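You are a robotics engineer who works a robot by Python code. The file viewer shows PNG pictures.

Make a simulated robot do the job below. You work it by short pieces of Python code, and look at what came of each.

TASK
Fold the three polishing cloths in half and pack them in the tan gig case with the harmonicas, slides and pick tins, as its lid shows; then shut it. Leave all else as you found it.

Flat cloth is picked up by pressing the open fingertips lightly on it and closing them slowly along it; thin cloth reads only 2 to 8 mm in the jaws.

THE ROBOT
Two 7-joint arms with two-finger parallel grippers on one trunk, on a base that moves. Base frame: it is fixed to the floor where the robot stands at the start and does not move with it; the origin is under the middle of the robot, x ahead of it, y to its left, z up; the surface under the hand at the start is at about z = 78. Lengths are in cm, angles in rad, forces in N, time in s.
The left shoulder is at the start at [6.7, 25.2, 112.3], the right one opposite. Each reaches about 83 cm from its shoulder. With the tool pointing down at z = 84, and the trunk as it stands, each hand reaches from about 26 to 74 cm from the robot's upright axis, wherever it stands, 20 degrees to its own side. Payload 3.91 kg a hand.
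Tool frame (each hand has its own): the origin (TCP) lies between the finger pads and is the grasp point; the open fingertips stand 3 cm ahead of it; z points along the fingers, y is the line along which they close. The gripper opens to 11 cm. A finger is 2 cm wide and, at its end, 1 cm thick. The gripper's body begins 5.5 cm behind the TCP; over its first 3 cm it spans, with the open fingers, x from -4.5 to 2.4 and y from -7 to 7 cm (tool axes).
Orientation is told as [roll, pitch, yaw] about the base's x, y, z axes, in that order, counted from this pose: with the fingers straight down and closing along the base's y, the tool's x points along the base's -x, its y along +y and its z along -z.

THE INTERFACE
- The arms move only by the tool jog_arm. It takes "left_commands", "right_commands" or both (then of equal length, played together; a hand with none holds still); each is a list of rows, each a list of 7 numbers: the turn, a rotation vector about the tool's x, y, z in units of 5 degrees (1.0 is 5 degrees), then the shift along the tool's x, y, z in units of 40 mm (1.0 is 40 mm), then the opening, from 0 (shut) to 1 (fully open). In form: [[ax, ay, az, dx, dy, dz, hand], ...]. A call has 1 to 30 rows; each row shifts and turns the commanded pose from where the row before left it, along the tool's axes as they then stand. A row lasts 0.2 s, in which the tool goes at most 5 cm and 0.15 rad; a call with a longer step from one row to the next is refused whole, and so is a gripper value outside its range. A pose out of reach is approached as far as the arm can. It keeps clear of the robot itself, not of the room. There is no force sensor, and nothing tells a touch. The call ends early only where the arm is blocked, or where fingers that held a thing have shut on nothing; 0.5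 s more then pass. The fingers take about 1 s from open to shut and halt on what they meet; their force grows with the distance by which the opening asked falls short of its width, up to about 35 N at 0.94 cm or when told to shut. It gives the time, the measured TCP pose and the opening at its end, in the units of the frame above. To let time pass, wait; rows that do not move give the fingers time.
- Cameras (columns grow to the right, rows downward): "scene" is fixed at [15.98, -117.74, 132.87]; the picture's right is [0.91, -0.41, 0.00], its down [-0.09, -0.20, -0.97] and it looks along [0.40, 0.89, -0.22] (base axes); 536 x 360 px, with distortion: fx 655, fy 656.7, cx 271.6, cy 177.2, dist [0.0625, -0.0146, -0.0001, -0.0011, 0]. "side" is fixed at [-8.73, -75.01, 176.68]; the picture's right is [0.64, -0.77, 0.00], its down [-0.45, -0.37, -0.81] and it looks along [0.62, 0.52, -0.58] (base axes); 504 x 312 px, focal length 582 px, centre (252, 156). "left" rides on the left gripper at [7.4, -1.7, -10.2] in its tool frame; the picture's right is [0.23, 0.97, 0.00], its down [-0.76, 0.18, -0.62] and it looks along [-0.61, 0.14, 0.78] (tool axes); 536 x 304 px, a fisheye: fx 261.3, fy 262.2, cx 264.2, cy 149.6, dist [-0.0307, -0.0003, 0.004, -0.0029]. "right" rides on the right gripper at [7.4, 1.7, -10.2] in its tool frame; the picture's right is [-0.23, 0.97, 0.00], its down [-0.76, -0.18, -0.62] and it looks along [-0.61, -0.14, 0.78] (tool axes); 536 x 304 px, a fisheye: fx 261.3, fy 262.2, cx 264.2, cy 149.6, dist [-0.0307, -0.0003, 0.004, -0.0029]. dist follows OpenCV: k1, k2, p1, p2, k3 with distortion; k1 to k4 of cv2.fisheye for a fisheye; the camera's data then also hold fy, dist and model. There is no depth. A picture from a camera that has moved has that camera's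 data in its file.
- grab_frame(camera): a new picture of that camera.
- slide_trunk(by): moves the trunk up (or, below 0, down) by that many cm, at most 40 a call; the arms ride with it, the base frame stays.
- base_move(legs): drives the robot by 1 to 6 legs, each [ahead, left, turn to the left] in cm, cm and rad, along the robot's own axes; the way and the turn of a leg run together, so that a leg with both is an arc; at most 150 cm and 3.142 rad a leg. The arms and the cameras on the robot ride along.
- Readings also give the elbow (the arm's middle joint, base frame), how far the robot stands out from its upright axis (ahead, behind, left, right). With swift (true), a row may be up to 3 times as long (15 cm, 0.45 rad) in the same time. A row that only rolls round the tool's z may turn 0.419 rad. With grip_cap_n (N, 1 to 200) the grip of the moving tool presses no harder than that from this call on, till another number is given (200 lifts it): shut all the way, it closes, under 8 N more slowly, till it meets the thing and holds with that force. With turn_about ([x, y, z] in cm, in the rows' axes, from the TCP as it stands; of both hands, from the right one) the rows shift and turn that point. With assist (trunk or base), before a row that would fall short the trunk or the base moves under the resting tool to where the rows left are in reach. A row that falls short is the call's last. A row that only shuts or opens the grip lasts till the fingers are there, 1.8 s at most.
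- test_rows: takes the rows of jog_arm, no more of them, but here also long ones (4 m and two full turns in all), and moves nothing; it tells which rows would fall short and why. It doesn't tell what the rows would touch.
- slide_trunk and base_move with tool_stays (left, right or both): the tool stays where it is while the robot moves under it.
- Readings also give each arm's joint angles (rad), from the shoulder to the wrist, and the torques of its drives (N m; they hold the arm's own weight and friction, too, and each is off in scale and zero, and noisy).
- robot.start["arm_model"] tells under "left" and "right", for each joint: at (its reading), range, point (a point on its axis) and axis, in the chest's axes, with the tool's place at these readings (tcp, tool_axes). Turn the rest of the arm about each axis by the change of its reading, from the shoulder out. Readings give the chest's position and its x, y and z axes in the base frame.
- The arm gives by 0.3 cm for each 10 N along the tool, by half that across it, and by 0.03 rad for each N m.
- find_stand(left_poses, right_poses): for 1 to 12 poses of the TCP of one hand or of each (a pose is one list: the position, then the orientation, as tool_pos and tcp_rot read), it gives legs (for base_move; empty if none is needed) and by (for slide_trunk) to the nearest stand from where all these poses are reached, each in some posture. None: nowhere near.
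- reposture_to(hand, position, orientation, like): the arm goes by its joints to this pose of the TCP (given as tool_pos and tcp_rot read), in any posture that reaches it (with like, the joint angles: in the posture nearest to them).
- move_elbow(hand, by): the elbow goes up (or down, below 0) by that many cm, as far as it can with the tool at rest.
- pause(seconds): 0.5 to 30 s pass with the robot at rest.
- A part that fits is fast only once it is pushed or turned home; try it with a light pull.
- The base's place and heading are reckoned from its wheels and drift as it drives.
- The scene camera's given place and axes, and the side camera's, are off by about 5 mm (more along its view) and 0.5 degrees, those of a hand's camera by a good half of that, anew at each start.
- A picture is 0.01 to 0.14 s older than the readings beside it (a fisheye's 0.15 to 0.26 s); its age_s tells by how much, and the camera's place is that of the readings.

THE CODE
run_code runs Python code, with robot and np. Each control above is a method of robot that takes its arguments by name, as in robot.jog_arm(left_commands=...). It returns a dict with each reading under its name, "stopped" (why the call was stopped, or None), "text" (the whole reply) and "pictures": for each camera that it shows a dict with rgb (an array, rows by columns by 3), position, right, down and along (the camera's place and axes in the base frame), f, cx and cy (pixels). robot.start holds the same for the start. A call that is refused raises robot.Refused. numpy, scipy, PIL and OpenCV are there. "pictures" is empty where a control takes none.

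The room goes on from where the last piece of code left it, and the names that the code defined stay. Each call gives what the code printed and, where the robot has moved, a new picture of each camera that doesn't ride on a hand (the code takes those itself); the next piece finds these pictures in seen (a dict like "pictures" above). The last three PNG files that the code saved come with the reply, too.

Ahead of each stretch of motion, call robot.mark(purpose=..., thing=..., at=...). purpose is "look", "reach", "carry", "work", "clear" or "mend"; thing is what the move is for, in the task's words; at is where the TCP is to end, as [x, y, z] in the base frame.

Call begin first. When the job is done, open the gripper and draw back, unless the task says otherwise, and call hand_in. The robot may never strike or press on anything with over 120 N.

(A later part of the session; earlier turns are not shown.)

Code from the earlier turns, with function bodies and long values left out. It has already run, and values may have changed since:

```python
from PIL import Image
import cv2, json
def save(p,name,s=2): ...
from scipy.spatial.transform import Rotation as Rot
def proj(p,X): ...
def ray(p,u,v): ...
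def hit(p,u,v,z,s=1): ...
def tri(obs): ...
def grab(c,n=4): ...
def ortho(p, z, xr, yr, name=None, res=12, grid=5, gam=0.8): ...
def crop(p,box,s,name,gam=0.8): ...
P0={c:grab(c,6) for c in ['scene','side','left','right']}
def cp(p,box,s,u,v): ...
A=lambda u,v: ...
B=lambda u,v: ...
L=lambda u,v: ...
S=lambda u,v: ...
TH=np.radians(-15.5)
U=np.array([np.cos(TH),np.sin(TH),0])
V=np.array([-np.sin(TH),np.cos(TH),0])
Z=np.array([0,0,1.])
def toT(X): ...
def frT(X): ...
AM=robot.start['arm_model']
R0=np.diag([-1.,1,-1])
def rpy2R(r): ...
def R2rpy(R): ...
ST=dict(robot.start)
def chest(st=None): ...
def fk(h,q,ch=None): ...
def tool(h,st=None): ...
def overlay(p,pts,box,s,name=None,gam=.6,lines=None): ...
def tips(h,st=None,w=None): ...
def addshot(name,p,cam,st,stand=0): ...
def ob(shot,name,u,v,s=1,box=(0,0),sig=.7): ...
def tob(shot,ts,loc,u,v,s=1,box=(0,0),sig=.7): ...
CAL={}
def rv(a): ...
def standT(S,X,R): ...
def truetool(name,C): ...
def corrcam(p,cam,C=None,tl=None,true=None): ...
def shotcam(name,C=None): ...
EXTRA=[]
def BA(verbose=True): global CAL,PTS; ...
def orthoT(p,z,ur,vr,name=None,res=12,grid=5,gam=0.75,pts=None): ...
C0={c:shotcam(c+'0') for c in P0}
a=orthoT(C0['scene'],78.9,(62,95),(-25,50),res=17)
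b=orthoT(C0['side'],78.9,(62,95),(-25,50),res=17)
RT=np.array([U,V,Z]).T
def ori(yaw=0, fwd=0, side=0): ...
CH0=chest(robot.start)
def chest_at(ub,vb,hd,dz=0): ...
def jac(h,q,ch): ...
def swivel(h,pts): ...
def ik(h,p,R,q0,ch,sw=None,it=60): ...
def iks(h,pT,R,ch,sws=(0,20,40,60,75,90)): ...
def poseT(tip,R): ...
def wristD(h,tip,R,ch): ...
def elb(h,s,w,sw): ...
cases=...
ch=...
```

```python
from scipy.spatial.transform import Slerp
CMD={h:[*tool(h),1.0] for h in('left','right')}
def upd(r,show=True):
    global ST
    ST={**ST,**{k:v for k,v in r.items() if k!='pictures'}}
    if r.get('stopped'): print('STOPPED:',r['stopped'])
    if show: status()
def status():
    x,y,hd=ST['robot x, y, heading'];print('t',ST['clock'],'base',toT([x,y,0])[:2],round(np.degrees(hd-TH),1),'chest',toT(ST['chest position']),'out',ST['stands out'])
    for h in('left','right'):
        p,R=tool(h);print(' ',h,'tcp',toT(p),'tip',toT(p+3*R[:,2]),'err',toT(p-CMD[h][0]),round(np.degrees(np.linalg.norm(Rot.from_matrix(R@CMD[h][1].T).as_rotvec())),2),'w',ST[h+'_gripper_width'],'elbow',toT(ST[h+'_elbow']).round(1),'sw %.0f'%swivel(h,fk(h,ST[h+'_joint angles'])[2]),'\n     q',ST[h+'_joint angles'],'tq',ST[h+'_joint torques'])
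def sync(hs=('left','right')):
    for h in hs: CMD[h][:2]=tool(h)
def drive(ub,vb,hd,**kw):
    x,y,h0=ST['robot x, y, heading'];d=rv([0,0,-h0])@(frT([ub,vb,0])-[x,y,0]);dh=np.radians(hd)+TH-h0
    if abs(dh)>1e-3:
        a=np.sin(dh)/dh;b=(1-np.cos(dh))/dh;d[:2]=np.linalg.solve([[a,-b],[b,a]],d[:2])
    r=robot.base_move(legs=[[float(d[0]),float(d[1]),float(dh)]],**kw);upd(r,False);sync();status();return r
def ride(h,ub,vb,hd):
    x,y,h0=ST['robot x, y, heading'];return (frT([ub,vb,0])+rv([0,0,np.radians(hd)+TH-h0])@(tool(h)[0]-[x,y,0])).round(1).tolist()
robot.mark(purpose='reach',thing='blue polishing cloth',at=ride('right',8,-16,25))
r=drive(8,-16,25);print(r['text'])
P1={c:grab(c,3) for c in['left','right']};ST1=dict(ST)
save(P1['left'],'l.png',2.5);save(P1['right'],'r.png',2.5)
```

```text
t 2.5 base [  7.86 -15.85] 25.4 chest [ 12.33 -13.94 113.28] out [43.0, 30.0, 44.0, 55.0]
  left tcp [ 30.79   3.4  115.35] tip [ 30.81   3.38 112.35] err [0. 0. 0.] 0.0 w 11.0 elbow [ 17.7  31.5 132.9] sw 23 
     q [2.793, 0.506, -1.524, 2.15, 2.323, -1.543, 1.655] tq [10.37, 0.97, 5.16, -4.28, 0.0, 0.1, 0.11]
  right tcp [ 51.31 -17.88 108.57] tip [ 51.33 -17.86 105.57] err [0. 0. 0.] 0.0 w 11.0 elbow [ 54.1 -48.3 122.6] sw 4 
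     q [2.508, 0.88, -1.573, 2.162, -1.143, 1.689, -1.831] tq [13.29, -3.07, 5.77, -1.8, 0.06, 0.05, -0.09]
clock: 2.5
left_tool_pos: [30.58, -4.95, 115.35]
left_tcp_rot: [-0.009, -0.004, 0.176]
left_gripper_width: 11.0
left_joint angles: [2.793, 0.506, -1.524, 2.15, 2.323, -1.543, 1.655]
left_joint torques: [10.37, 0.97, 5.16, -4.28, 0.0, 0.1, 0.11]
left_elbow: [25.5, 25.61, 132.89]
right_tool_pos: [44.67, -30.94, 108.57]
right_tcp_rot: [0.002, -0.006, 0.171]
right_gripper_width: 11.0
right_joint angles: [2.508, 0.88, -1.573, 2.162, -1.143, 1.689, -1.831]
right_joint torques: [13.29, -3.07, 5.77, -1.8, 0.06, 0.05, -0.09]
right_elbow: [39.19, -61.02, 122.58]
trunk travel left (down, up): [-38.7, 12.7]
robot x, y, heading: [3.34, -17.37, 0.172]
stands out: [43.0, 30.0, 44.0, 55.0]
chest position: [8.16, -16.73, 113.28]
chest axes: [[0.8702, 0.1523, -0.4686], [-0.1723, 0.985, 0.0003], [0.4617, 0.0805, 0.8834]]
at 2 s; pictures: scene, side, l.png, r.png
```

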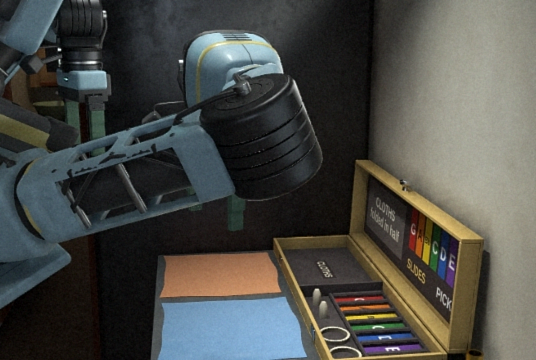

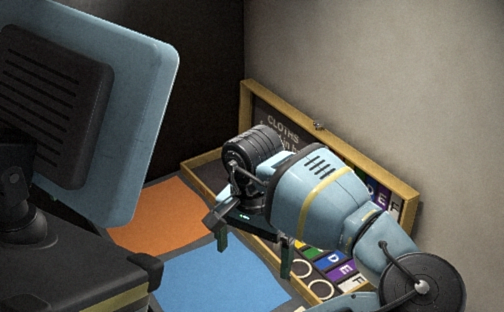

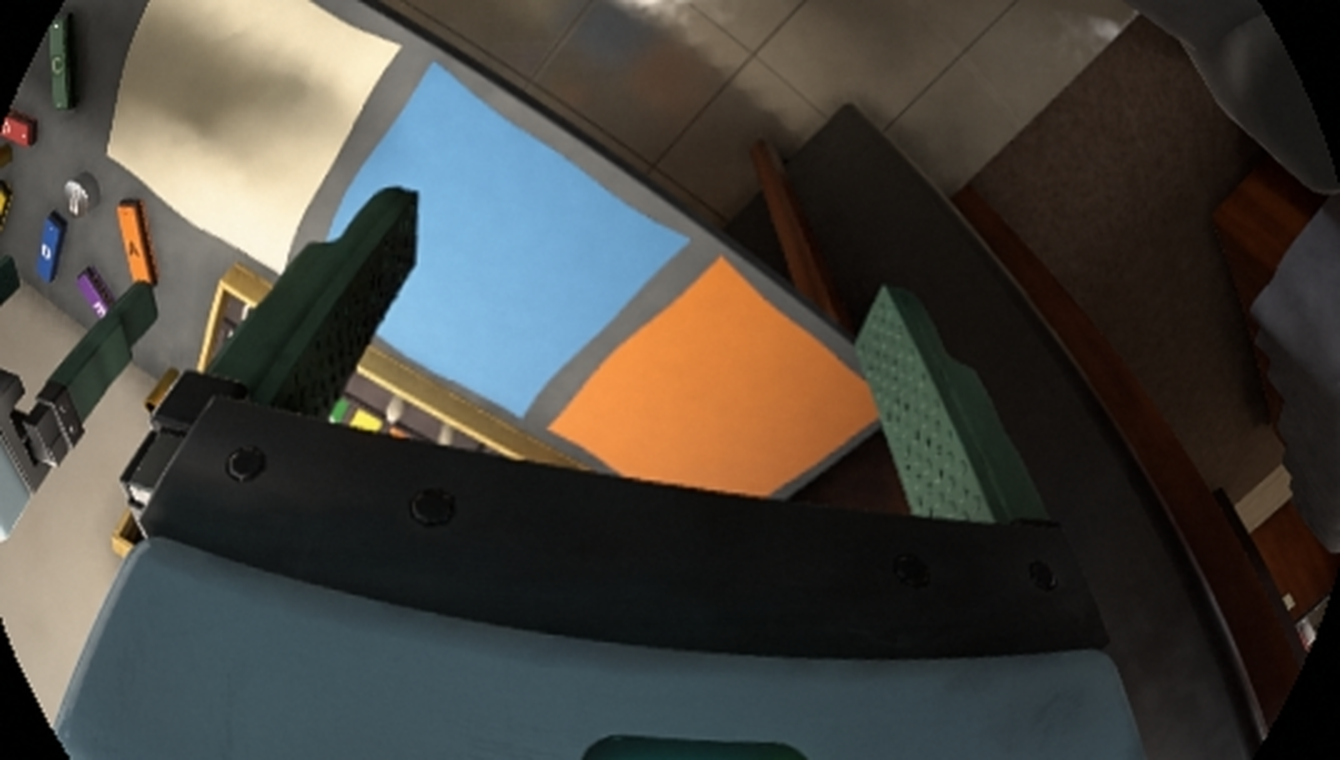

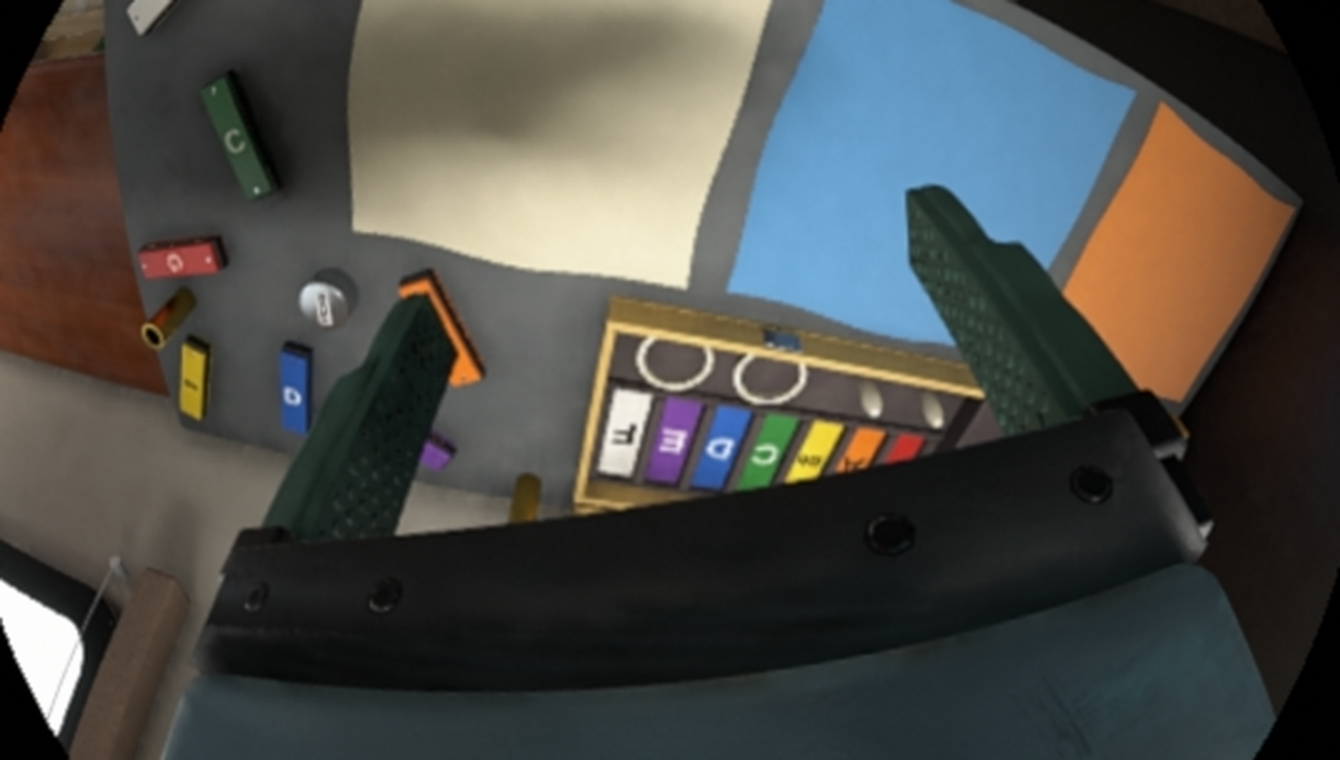

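```python
for c in P1: addshot(c+'1',P1[c],c,ST1,stand=1)
for n,uv in dict(cFR=(354,231),cFL=(689,289),bFR=(727,292),bNL=(1137,92),oNR=(1161,102),oNL=(1294,208),caseFR=(609,323),ring2=(675,360),ring1=(770,376),hC=(236,140),peg1=(934,420),peg2=(872,411),hingeR=(575,502)).items(): ob('right1',n,*uv,2.5,sig=.8)
for n,uv in dict(cFR=(108,154),cNL=(402,46),bNR=(435,62),bNL=(690,240),oNR=(722,256),bFL=(523,417),oFR=(549,429),caseFR=(221,280),hC=(58,66)).items(): ob('left1',n,*uv,2.5,sig=.8)
for n,d in dict(slide2=dict(right0=(186,461),right1=(152,335)),hG=dict(right0=(190,403),right1=(176,263)),hB=dict(right0=(227,493),right1=(191,384)),hD=dict(right1=(292,397),left1=(46,252),left0=(41,329)),tin2=dict(right1=(324,303),left1=(77,199))).items():
    for s,uv in d.items(): ob(s,n,*uv,2.5,sig=1)
EXTRA.append(lambda C,Q:np.r_[(C['t_left0']-C['t_left1'])/np.array([.02]*3+[.0007]*3),(C['t_right0']-C['t_right1'])/np.array([.02]*3+[.0007]*3)])
BA()
def interp(start,wps,vmax=3.0,wmax=.12,minrows=1):
    # wps: list of (pos,R,grip); returns per-segment row counts
    ns=[];a=start
    for b in wps:
        ns.append(max(minrows,int(np.ceil(max(np.linalg.norm(b[0]-a[0])/vmax,np.linalg.norm(Rot.from_matrix(a[1].T@b[1]).as_rotvec())/wmax)-1e-6))));a=b
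    return ns
def expand(start,wps,ns):
    out=[];a=start
    for b,n in zip(wps,ns):
        w=Rot.from_matrix(a[1].T@b[1]).as_rotvec()
        for k in range(1,n+1): t=k/n;out.append([a[0]+(b[0]-a[0])*t,a[1]@rv(w*t),a[2]+(b[2]-a[2])*t])
        a=b
    return out
def torows(start,poses):
    rows=[];a=start
    for b in poses:
        rows.append([*(Rot.from_matrix(a[1].T@b[1]).as_rotvec()/np.radians(5)),*(a[1].T@(b[0]-a[0])/4),float(np.clip(b[2],0,1))]);a=b
    return [[float(x) for x in r] for r in rows]
def plan(W,vmax=3.0,wmax=.12,ns=None):
    if ns is None: ns=np.max([interp(CMD[h],W[h],vmax,wmax) for h in W],0)
    return {h:expand(CMD[h],W[h],ns) for h in W}
def sim(PL,every=3,sw=None):
    for h in PL:
        q=np.array(ST[h+'_joint angles'])
        for i,b in enumerate(PL[h]):
            q,e,pts=ik(h,b[0],b[1],q,chest(),sw)
            if i%every==0 or i==len(PL[h])-1: print(h,i,'tcp',toT(b[0]).round(0),'elbow',toT(pts[3]).round(0),'wrist',toT(pts[5]).round(0),q.round(2),'ERR %.1f'%e if e>.1 else '')
def test(PL):
    r=robot.test_rows(**{h+'_commands':torows(CMD[h],PL[h]) for h in PL});print(r['text']);return r['text'].startswith('every')
def run(PL,show=True,**kw):
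    n=len(next(iter(PL.values())))
    for i in range(0,n,30):
        r=robot.jog_arm(**{h+'_commands':torows(CMD[h],PL[h][i:i+30]) for h in PL},**kw)
        for h in PL: CMD[h]=list(PL[h][i:i+30][-1])
        upd(r,False)
        if r.get('stopped') or 'short' in r['text']:
            print(r['text'][:600]);status();return False
    if show: status()
    return True
def wp(tip,R,w): return [poseT(tip,R),R,w/11]
RL=ori(-90,0,8);RR=ori(-90,0,18)
W={'left':[wp([54.6,10.8,90],RL,6)],'right':[wp([54.6,-4.2,90],RR,6)]}
PL=plan(W);sim(PL);test(PL)
```

```text
cost 23.189135174333146 151
scene [-0.167  0.118 -0.219 -0.002 -0.013 -0.005]
side [ 0.223 -0.151 -0.029 -0.    -0.002  0.002]
left [ 0.153  0.027 -0.039 -0.003  0.003  0.004]
right [-0.072  0.023  0.483  0.001 -0.004  0.003]
tz [0.257]
geo [ 0.146  0.005 -0.041]
arm_left [ 0.035 -0.004 -0.059]
arm_right [-0.037  0.025 -0.007]
t_left0 [ 0.013 -0.001 -0.022  0.003 -0.001 -0.002]
t_right0 [-0.014  0.009 -0.003 -0.002  0.001  0.   ]
t_left1 [ 0.013 -0.002 -0.02   0.003 -0.001 -0.002]
s_1 [-0.121  0.116  0.002]
t_right1 [-0.013  0.009 -0.002 -0.002  0.001  0.   ]
bFL [67.33 15.4  78.43]
bFR [66.87 -9.63 78.4 ]
bNL [42.09 15.94 78.41]
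bNR [41.75 -8.92 78.41]
cFL [ 67.28 -12.41  78.41]
cFR [ 66.91 -37.33  78.41]
cNL [ 42.07 -11.81  78.41]
cNR [ 41.77 -36.51  78.41]
caseFR [ 69.05 -17.65  81.7 ]
divB [87.07 13.34 81.49]
hB [ 84.97 -56.93  79.52]
hC [ 59.69 -46.29  80.13]
hD [ 82.69 -43.91  80.57]
hG [ 70.48 -54.    80.55]
hingeL [87.77 43.1  81.98]
hingeR [ 88.03 -17.7   81.9 ]
knob [ 90.3   12.33 102.78]
lidLB [ 92.44  43.23 100.87]
lidLF [ 89.15  43.54 100.87]
lidRB [ 92.75 -17.7  100.75]
lidRF [ 89.32 -17.36 100.64]
oFL [67.01 42.74 78.41]
oFR [66.9  18.26 78.38]
oNL [42.04 43.88 78.41]
oNR [41.61 18.82 78.4 ]
peg1 [72.49  9.54 82.14]
peg2 [72.53  3.6  82.17]
ring1 [72.89 -4.62 79.71]
ring2 [ 72.69 -12.18  79.8 ]
slide1 [ 90.51 -22.13  83.96]
slide2 [ 77.85 -58.28  81.58]
tin1 [ 46.94 -40.88  80.27]
tin2 [ 72.17 -39.21  80.65]
left 0 tcp [ 32.   4. 114.] elbow [ 19.  32. 132.] wrist [ 32.   4. 133.] [ 2.74  0.49 -1.53  2.14  2.27 -1.55  1.53] 
left 3 tcp [ 36.   5. 110.] elbow [ 22.  32. 128.] wrist [ 37.   5. 129.] [ 2.58  0.45 -1.56  2.07  2.11 -1.58  1.14] 
left 6 tcp [ 41.   6. 106.] elbow [ 25.  32. 125.] wrist [ 41.   5. 125.] [ 2.46  0.41 -1.6   1.97  1.97 -1.61  0.73] 
left 9 tcp [ 45.   8. 102.] elbow [ 27.  31. 121.] wrist [ 45.   6. 121.] [ 2.35  0.36 -1.64  1.85  1.83 -1.62  0.29] 
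left 12 tcp [49.  9. 98.] elbow [ 29.  30. 119.] wrist [ 50.   7. 117.] [ 2.26  0.3  -1.68  1.7   1.72 -1.6  -0.15] 
left 15 tcp [53. 10. 94.] elbow [ 31.  28. 116.] wrist [ 53.   7. 113.] [ 2.19  0.24 -1.72  1.53  1.62 -1.56 -0.61] 
left 16 tcp [55. 10. 93.] elbow [ 31.  27. 115.] wrist [ 55.   8. 112.] [ 2.17  0.21 -1.74  1.47  1.59 -1.54 -0.77] 
right 0 tcp [ 52. -17. 108.] elbow [ 54. -48. 122.] wrist [ 52. -17. 127.] [ 2.5   0.87 -1.59  2.15 -1.15  1.65 -1.72] 
right 3 tcp [ 52. -15. 105.] elbow [ 55. -47. 122.] wrist [ 53. -16. 124.] [ 2.45  0.84 -1.66  2.12 -1.19  1.54 -1.39] 
right 6 tcp [ 53. -13. 102.] elbow [ 56. -46. 121.] wrist [ 54. -15. 121.] [ 2.41  0.81 -1.71  2.1  -1.24  1.42 -1.06] 
right 9 tcp [ 53. -10.  99.] elbow [ 56. -45. 120.] wrist [ 55. -14. 118.] [ 2.37  0.78 -1.76  2.08 -1.31  1.3  -0.71] 
right 12 tcp [54. -8. 97.] elbow [ 57. -43. 119.] wrist [ 55. -13. 115.] [ 2.33  0.75 -1.81  2.06 -1.4   1.18 -0.33] 
right 15 tcp [54. -6. 94.] elbow [ 57. -42. 118.] wrist [ 55. -12. 112.] [ 2.29  0.7  -1.85  2.04 -1.52  1.07  0.07] 
right 16 tcp [55. -5. 93.] elbow [ 57. -41. 117.] wrist [ 55. -11. 111.] [ 2.27  0.68 -1.87  2.03 -1.56  1.05  0.22] 
every row is in reach
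at 2 s; pictures: scene, side
```

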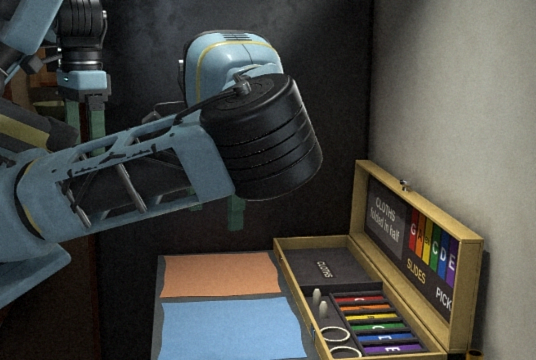

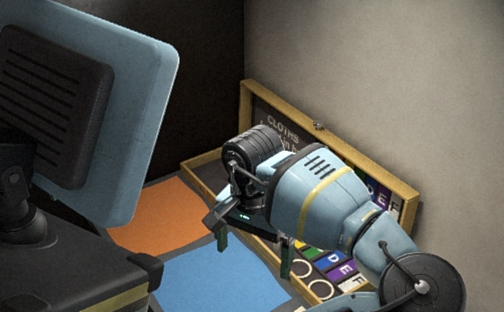

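```python
robot.mark(purpose='reach',thing='blue polishing cloth',at=W['right'][-1][0].tolist())
run(PL)
P2={c:grab(c,3) for c in['left','right']};ST2=dict(ST)
save(P2['left'],'l.png',2.5);save(P2['right'],'r.png',2.5)
```

```text
t 6.3 base [  7.88 -15.86] 25.4 chest [ 12.33 -13.93 113.23] out [59.0, 30.0, 36.0, 51.0]
  left tcp [54.6  10.35 92.97] tip [54.6  10.75 90.  ] err [ 0.   -0.03 -0.  ] 0.3 w 6.0 elbow [ 31.2  27.6 114.5] sw 7 
     q [2.136, 0.218, -1.691, 1.471, 1.56, -1.573, -0.77] tq [18.18, 0.2, 7.25, -0.93, -0.11, -0.12, 0.09]
  right tcp [54.56 -5.08 92.87] tip [54.57 -4.17 90.01] err [-0.04  0.04  0.02] 0.28 w 6.0 elbow [ 57.5 -41.  117. ] sw 12 
     q [2.26, 0.677, -1.852, 2.03, -1.566, 1.061, 0.222] tq [15.71, -1.32, 6.77, 0.02, -0.09, -0.29, -0.1]
at 6 s; pictures: scene, side, l.png, r.png
```

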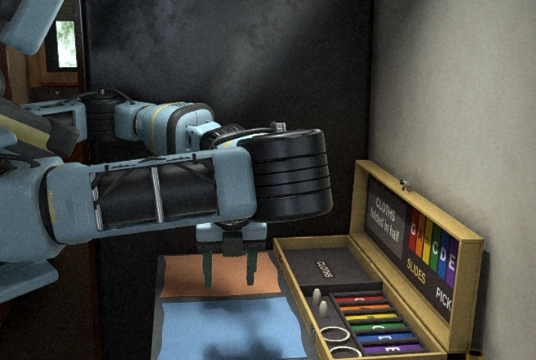

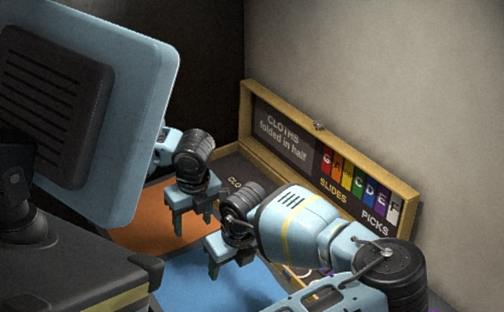

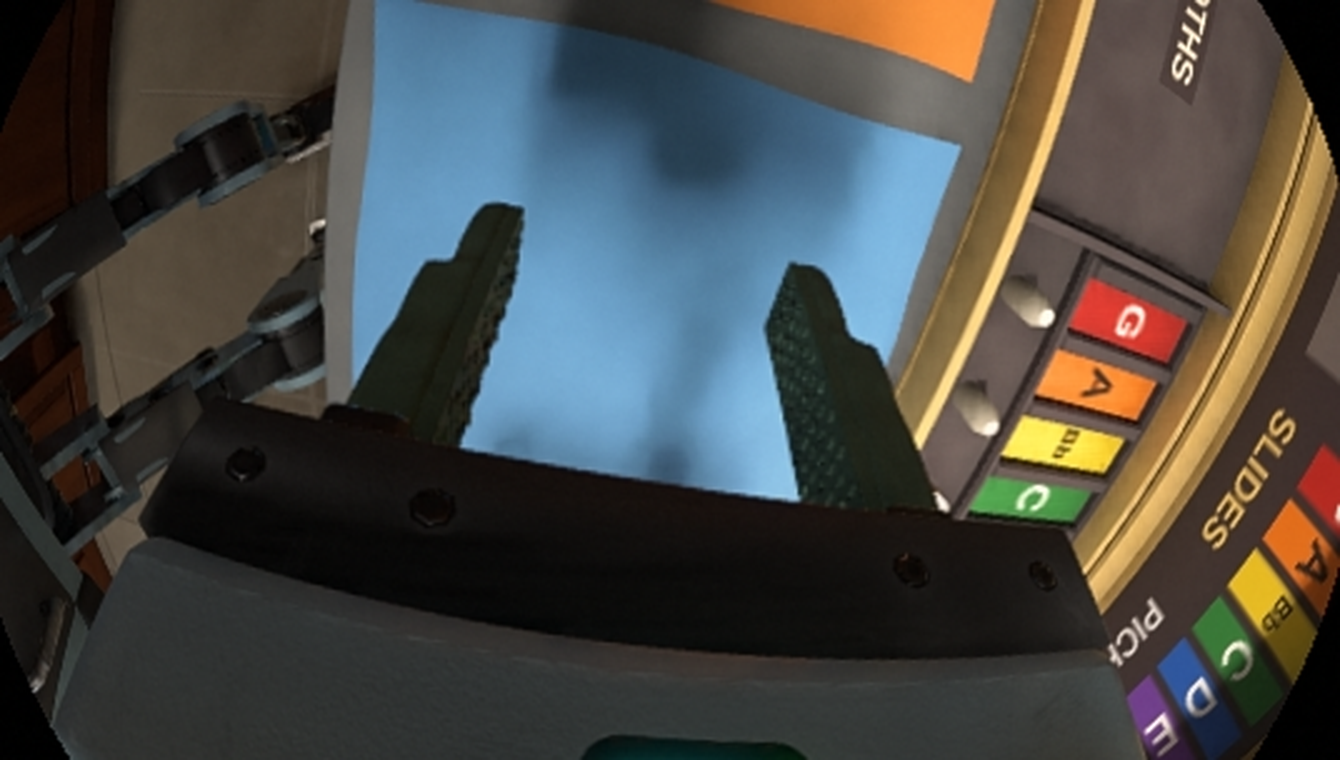

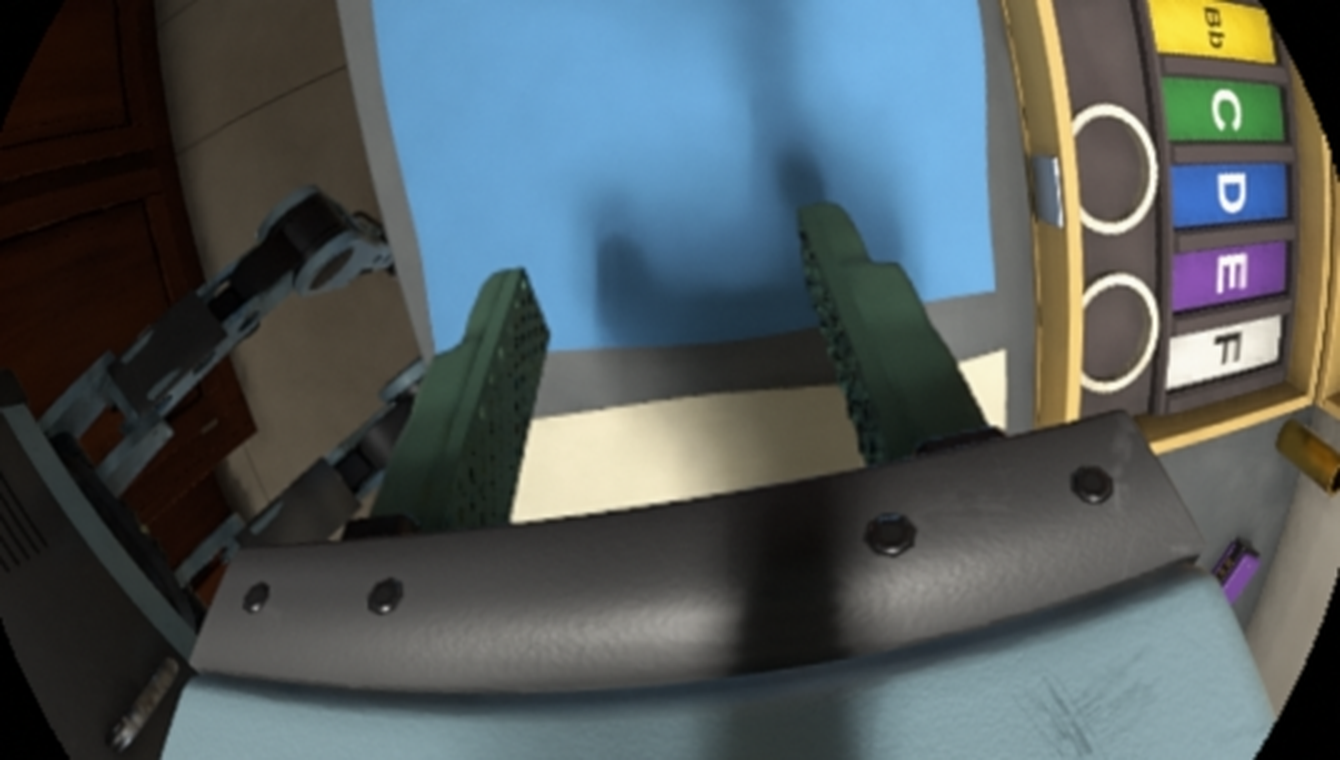

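```python
for c in P2: addshot(c+'2',P2[c],c,ST2,stand=1)
for n,uv in dict(bFL=(961,145),oFR=(973,82),peg1=(1043,317),peg2=(989,426),divB=(1226,309),lG=(1130,321),lC=(1032,498),lA=(1097,382)).items(): ob('left2',n,*uv,2.5,sig=.8)
for n,uv in dict(bFR=(995,290),cFL=(1006,349),ring1=(1110,168),ring2=(1112,333),lC=(1225,110),hingeR=(1314,400),lD=(1230,193),lE=(1230,272),lF=(1225,350)).items(): ob('right2',n,*uv,2.5,sig=.8)
for n,uv in dict(lC=(764,455),lD=(721,447),lE=(673,440),lF=(624,433)).items(): ob('right1',n,*uv,2.5,sig=.8)
for n,uv in dict(lG=(315,714),lA=(358,758),lC=(460,845),lD=(510,892),lE=(566,942)).items(): ob('side0',n,*uv,4.5,(220,60),sig=.8)
for loc,uv in [((1,-1,0),(524,207)),((1,1,0),(789,262)),((-1,1,0),(765,327))]: tob('left2','left2',loc,*uv,2.5)
for loc,uv in [((1,-1,0),(523,267)),((-1,-1,0),(550,335)),((1,1,0),(798,208))]: tob('right2','right2',loc,*uv,2.5)
BA()
l2,r2=shotcam('left2'),shotcam('right2')
for a,b in [((225,150),(315,235)),((292,335),(415,385)),((25,275),(120,410)),((110,470),(225,535))]:
    X,e=tri([(l2,*a,2.5),(r2,*b,2.5)]);print(toT(X),e)
crop(P2['left'],(0,0,160,304),4,'a.png',.5);crop(P2['right'],(0,0,190,304),4,'b.png',.5)
Image.fromarray(np.hstack([np.array(Image.open('a.png')),np.array(Image.open('b.png'))])).save('a.png')
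a=orthoT(l2,78.4,(38,92),(-20,25),res=15,pts=[toT(t) for h in('left','right') for t in tips(h)]);b=orthoT(r2,78.4,(38,92),(-20,25),res=15,pts=[toT(t) for h in('left','right') for t in tips(h)])
Image.fromarray(np.hstack([a,b])).save('b.png')
```

```text
cost 41.26144625873148 197
  tres left0 left0 (-1, 1, 0) [-0.2 -1.7]
  tres left2 left2 (1, -1, 0) [0.4 1.7]
scene [-0.298  0.055 -0.392 -0.003 -0.011 -0.003]
side [ 0.221 -0.142 -0.112 -0.    -0.001  0.003]
left [ 0.187  0.087 -0.043 -0.003  0.002  0.006]
right [-0.028 -0.022  0.476  0.    -0.006  0.004]
tz [0.132]
geo [ 0.137  0.004 -0.039]
arm_left [ 0.027 -0.001 -0.031]
arm_right [-0.006  0.022 -0.019]
t_left0 [ 0.033 -0.01  -0.058  0.003 -0.001 -0.002]
t_right0 [-0.008 -0.004 -0.024 -0.001  0.001 -0.001]
t_left1 [ 0.033 -0.011 -0.056  0.003 -0.001 -0.002]
s_1 [-0.146  0.073  0.002]
t_right1 [-0.008 -0.004 -0.021 -0.001  0.001 -0.001]
t_left2 [-0.047  0.02   0.093 -0.001 -0.001  0.   ]
t_right2 [ 0.013  0.023  0.031 -0.     0.001  0.003]
bFL [67.45 15.34 78.32]
bFR [66.96 -9.65 78.27]
bNL [42.16 16.   78.29]
bNR [41.77 -8.92 78.29]
cFL [ 67.37 -12.46  78.28]
cFR [ 66.91 -37.44  78.28]
cNL [ 42.08 -11.82  78.29]
cNR [ 41.72 -36.56  78.28]
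caseFR [ 69.07 -17.73  81.61]
divB [87.37 13.64 81.13]
hB [ 84.97 -57.11  79.4 ]
hC [ 59.65 -46.41  80.01]
hD [ 82.75 -44.1   80.4 ]
hG [ 70.44 -54.13  80.45]
hingeL [88.07 43.33 81.69]
hingeR [ 88.07 -17.87  81.81]
knob [ 90.52  12.39 102.61]
lA [81.59  6.17 78.9 ]
lC [81.65 -2.32 79.08]
lD [81.42 -6.41 79.19]
lE [ 81.59 -10.52  78.96]
lF [ 81.3  -14.65  79.23]
lG [81.75 10.27 78.97]
lidLB [ 92.77  43.45 100.65]
lidLF [ 89.47  43.77 100.66]
lidRB [ 92.89 -17.75 100.61]
lidRF [ 89.45 -17.4  100.51]
oFL [67.18 42.62 78.28]
oFR [67.07 18.23 78.26]
oNL [42.17 44.01 78.28]
oNR [41.68 18.88 78.27]
peg1 [72.71  9.72 81.86]
peg2 [72.71  3.73 81.89]
ring1 [72.95 -4.69 79.58]
ring2 [ 72.75 -12.2   79.57]
slide1 [ 90.63 -22.17  83.77]
slide2 [ 77.82 -58.44  81.47]
tin1 [ 46.88 -40.94  80.17]
tin2 [ 72.17 -39.34  80.54]
[13.37 -0.18 45.51] [0.59, 0.59]
[ 24.6  -16.7   52.12] [0.05, 0.05]
[-4.08 -8.52 64.5 ] [0.81, 0.81]
[ 16.59 -18.13  74.73] [0.01, 0.01]
at 6 s; pictures: a.png, b.png
```

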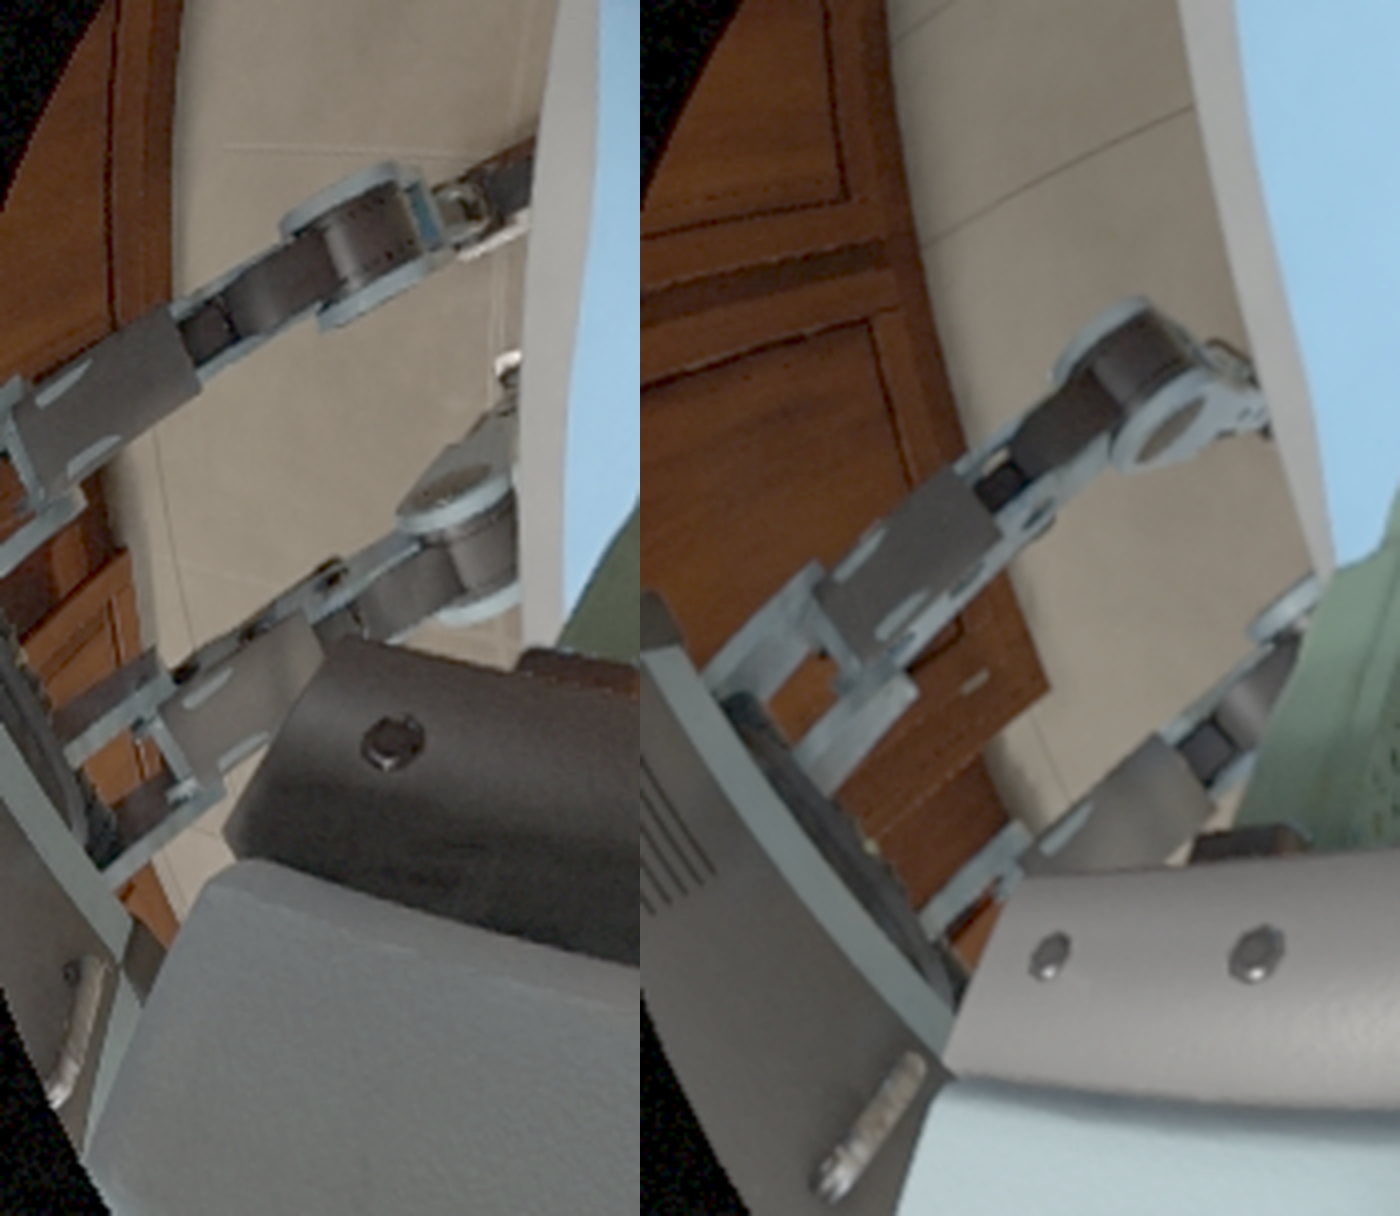

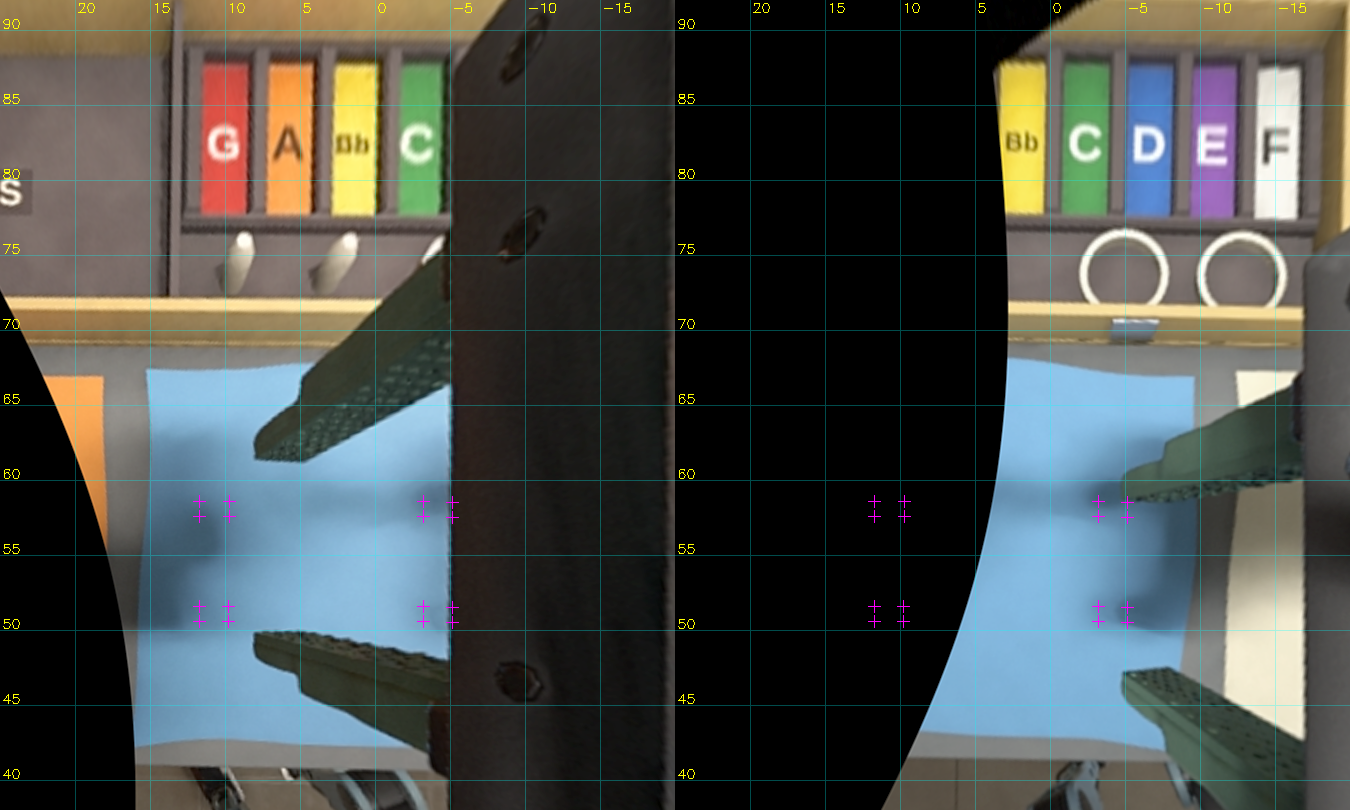

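```python
def force(h,tq0,st=None):
    st=st or ST;q=st[h+'_joint angles'];p,R,pts,J,axs=jac(h,q,chest(st));Jv=J[:3]/100
    d=np.array(st[h+'_joint torques'])-tq0
    return toT(-np.linalg.lstsq(Jv.T,d,rcond=None)[0]).round(1)
def tqs(): return {h:np.array(ST[h+'_joint torques']) for h in('left','right')}
def mv(W,vmax=3.0,wmax=.12,ns=None,show=True,**kw):
    return run(plan(W,vmax,wmax,ns),show,**kw)
def brief(t0=None):
    for h in('left','right'):
        p,R=tool(h);print(' ',h,'tip',toT(p+3*R[:,2]),'err',toT(p-CMD[h][0]),'w',ST[h+'_gripper_width'],'elbow',toT(ST[h+'_elbow']).round(0),'F',force(h,t0[h]) if t0 else '')
robot.mark(purpose='reach',thing='blue polishing cloth',at=poseT([55.0,-4.0,78.4],RR).tolist())
mv({'left':[wp([55.05,10.5,80.5],RL,6),wp([55.05,10.5,79.1],RL,6)],'right':[wp([55.0,-4.0,80.7],RR,6),wp([55.0,-4.0,79.3],RR,6)]},ns=[4,2],show=False);t0=tqs();brief()
mv({'left':[wp([55.05,10.5,78.25],RL,6)],'right':[wp([55.0,-4.0,78.4],RR,6)]},ns=[2],show=False);brief(t0)
def hands(s=2.0,name='h.png',gam=.75):
    global HP
    HP={c:grab(c,2) for c in['left','right']}
    im=np.vstack([HP['left']['rgb'],HP['right']['rgb']]);im=Image.fromarray((255*(im/255.)**gam).astype(np.uint8));im.resize((int(im.width*s),int(im.height*s)),Image.LANCZOS).save(name)
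hands()
```

```text
left tip [54.99 10.55 79.09] err [-0.05  0.05 -0.01] w 6.0 elbow [ 32.  26. 109.] F 
  right tip [54.98 -4.02 79.21] err [-0.02 -0.   -0.08] w 6.0 elbow [ 58. -39. 112.] F 
  left tip [55.06 10.57 78.44] err [0.01 0.07 0.19] w 6.0 elbow [ 32.  26. 108.] F [0.6 0.6 4.3]
  right tip [54.98 -4.01 78.57] err [-0.03 -0.    0.18] w 6.0 elbow [ 58. -39. 111.] F [-0.6 -2.8  6.2]
at 9 s; pictures: scene, side, h.png
```

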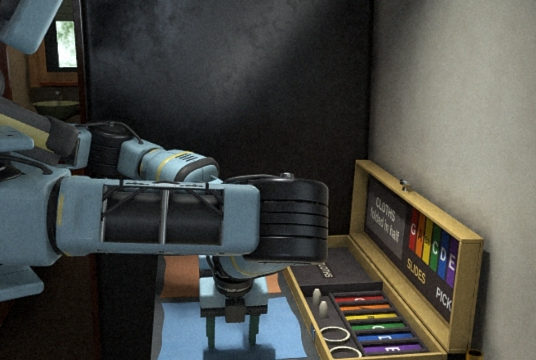

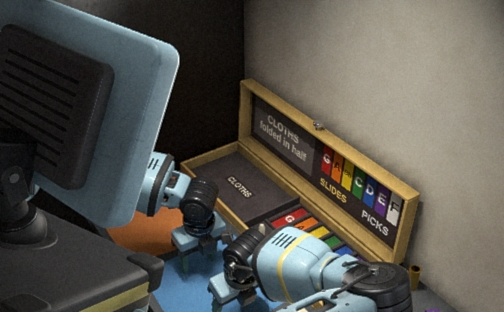

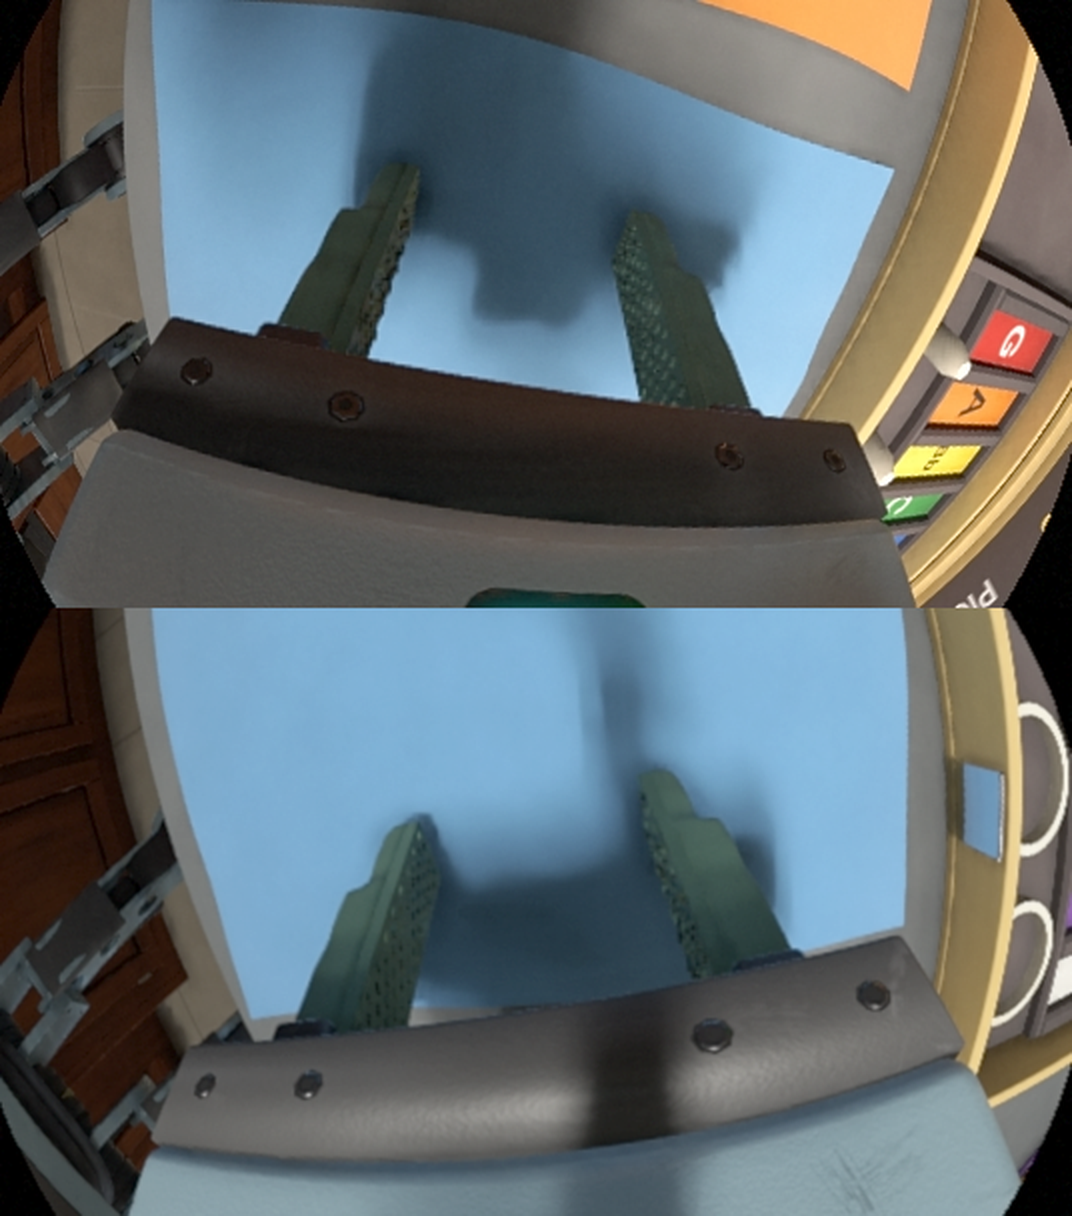

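```python
def grip(ws,n,show=False,**kw):
    return mv({h:[[CMD[h][0],CMD[h][1],w/11]] for h,w in ws.items()},ns=[n],show=show,**kw)
robot.mark(purpose='work',thing='blue polishing cloth',at=CMD['right'][0].tolist())
grip({'left':0,'right':0},10);brief(t0);hands()
```

```text
left tip [55.01 10.48 78.42] err [-0.04 -0.02  0.17] w 0.22 elbow [ 32.  26. 108.] F [-0.6  0.6  3.6]
  right tip [54.95 -3.95 78.55] err [-0.06  0.05  0.16] w 0.22 elbow [ 58. -39. 111.] F [-0.2 -0.4  4.1]
at 13 s; pictures: scene, side, h.png
```

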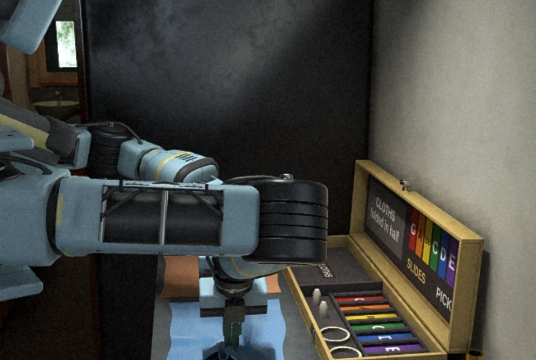

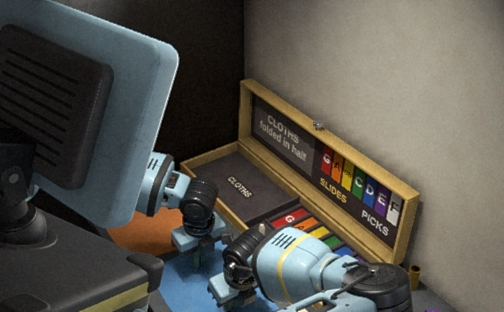

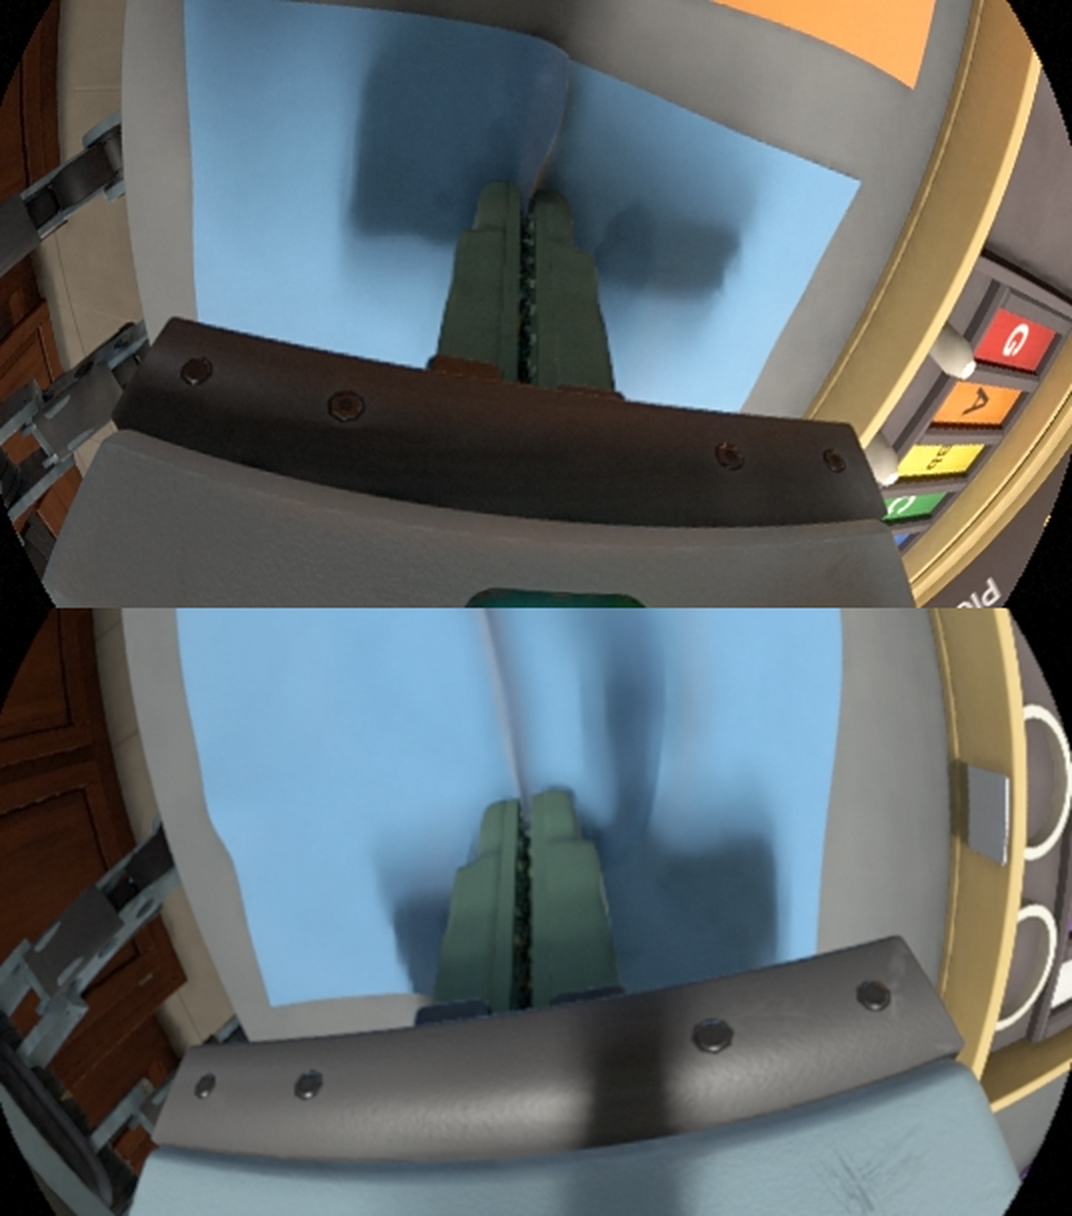

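```python
STAND=1
def hc(h,p=None,st=None,stand=None):
    st=st or ST;p=p or HP[h];tl=tool(h,st);t=standT(CAL.get('s_%s'%(STAND if stand is None else stand),np.zeros(3)),tl[0]+CAL['arm_'+h],tl[1])
    return corrcam(p,h,CAL,tl,t)
def fc(c,p=None): return corrcam(p or grab(c,2),c,CAL)
a=orthoT(hc('left'),78.3,(38,72),(-15,22),res=18);b=orthoT(hc('right'),78.3,(38,72),(-15,22),res=18)
Image.fromarray(np.hstack([a,b])).save('b.png')
crop(grab('scene'),(130,260,330,360),6,'a.png')
```

```text
at 13 s; pictures: b.png, a.png
```

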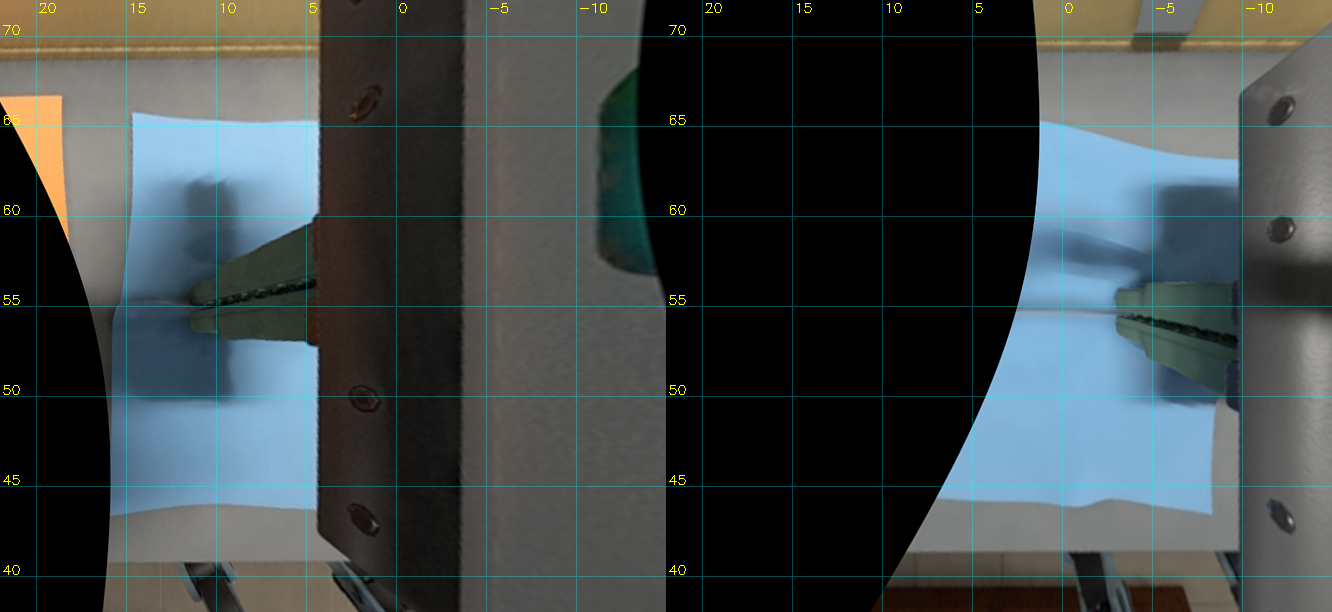

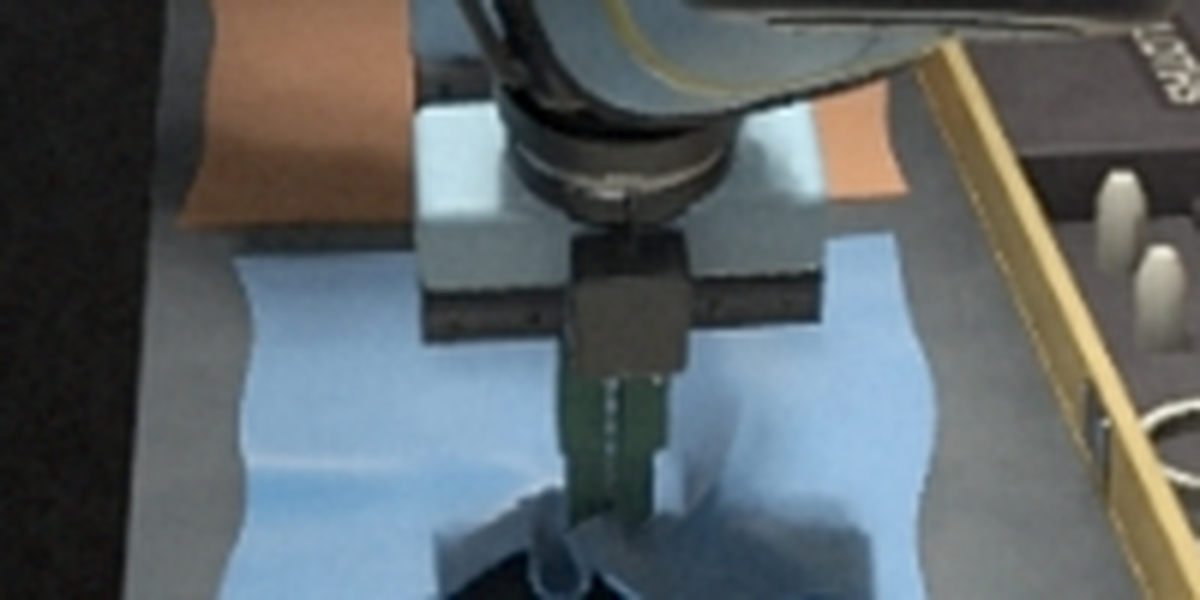

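```python
robot.mark(purpose='work',thing='blue polishing cloth',at=poseT([55.0,-4.0,95],RR).tolist())
mv({'left':[wp([55.05,10.5,81],RL,0),wp([55.05,10.5,95],RL,0)],'right':[wp([55.0,-4.0,81.15],RR,0),wp([55.0,-4.0,95.15],RR,0)]},ns=[3,8],show=False);brief();hands()
crop(grab('scene'),(130,230,330,360),6,'a.png');crop(grab('side'),(130,182,330,312),6,'b.png')
```

```text
left tip [55.05 10.51 95.02] err [0.   0.03 0.02] w 0.22 elbow [ 31.  27. 117.] F 
  right tip [55.02 -3.97 95.1 ] err [ 0.02  0.03 -0.05] w 0.22 elbow [ 57. -41. 119.] F
at 17 s; pictures: scene, side, h.png, a.png, b.png
```

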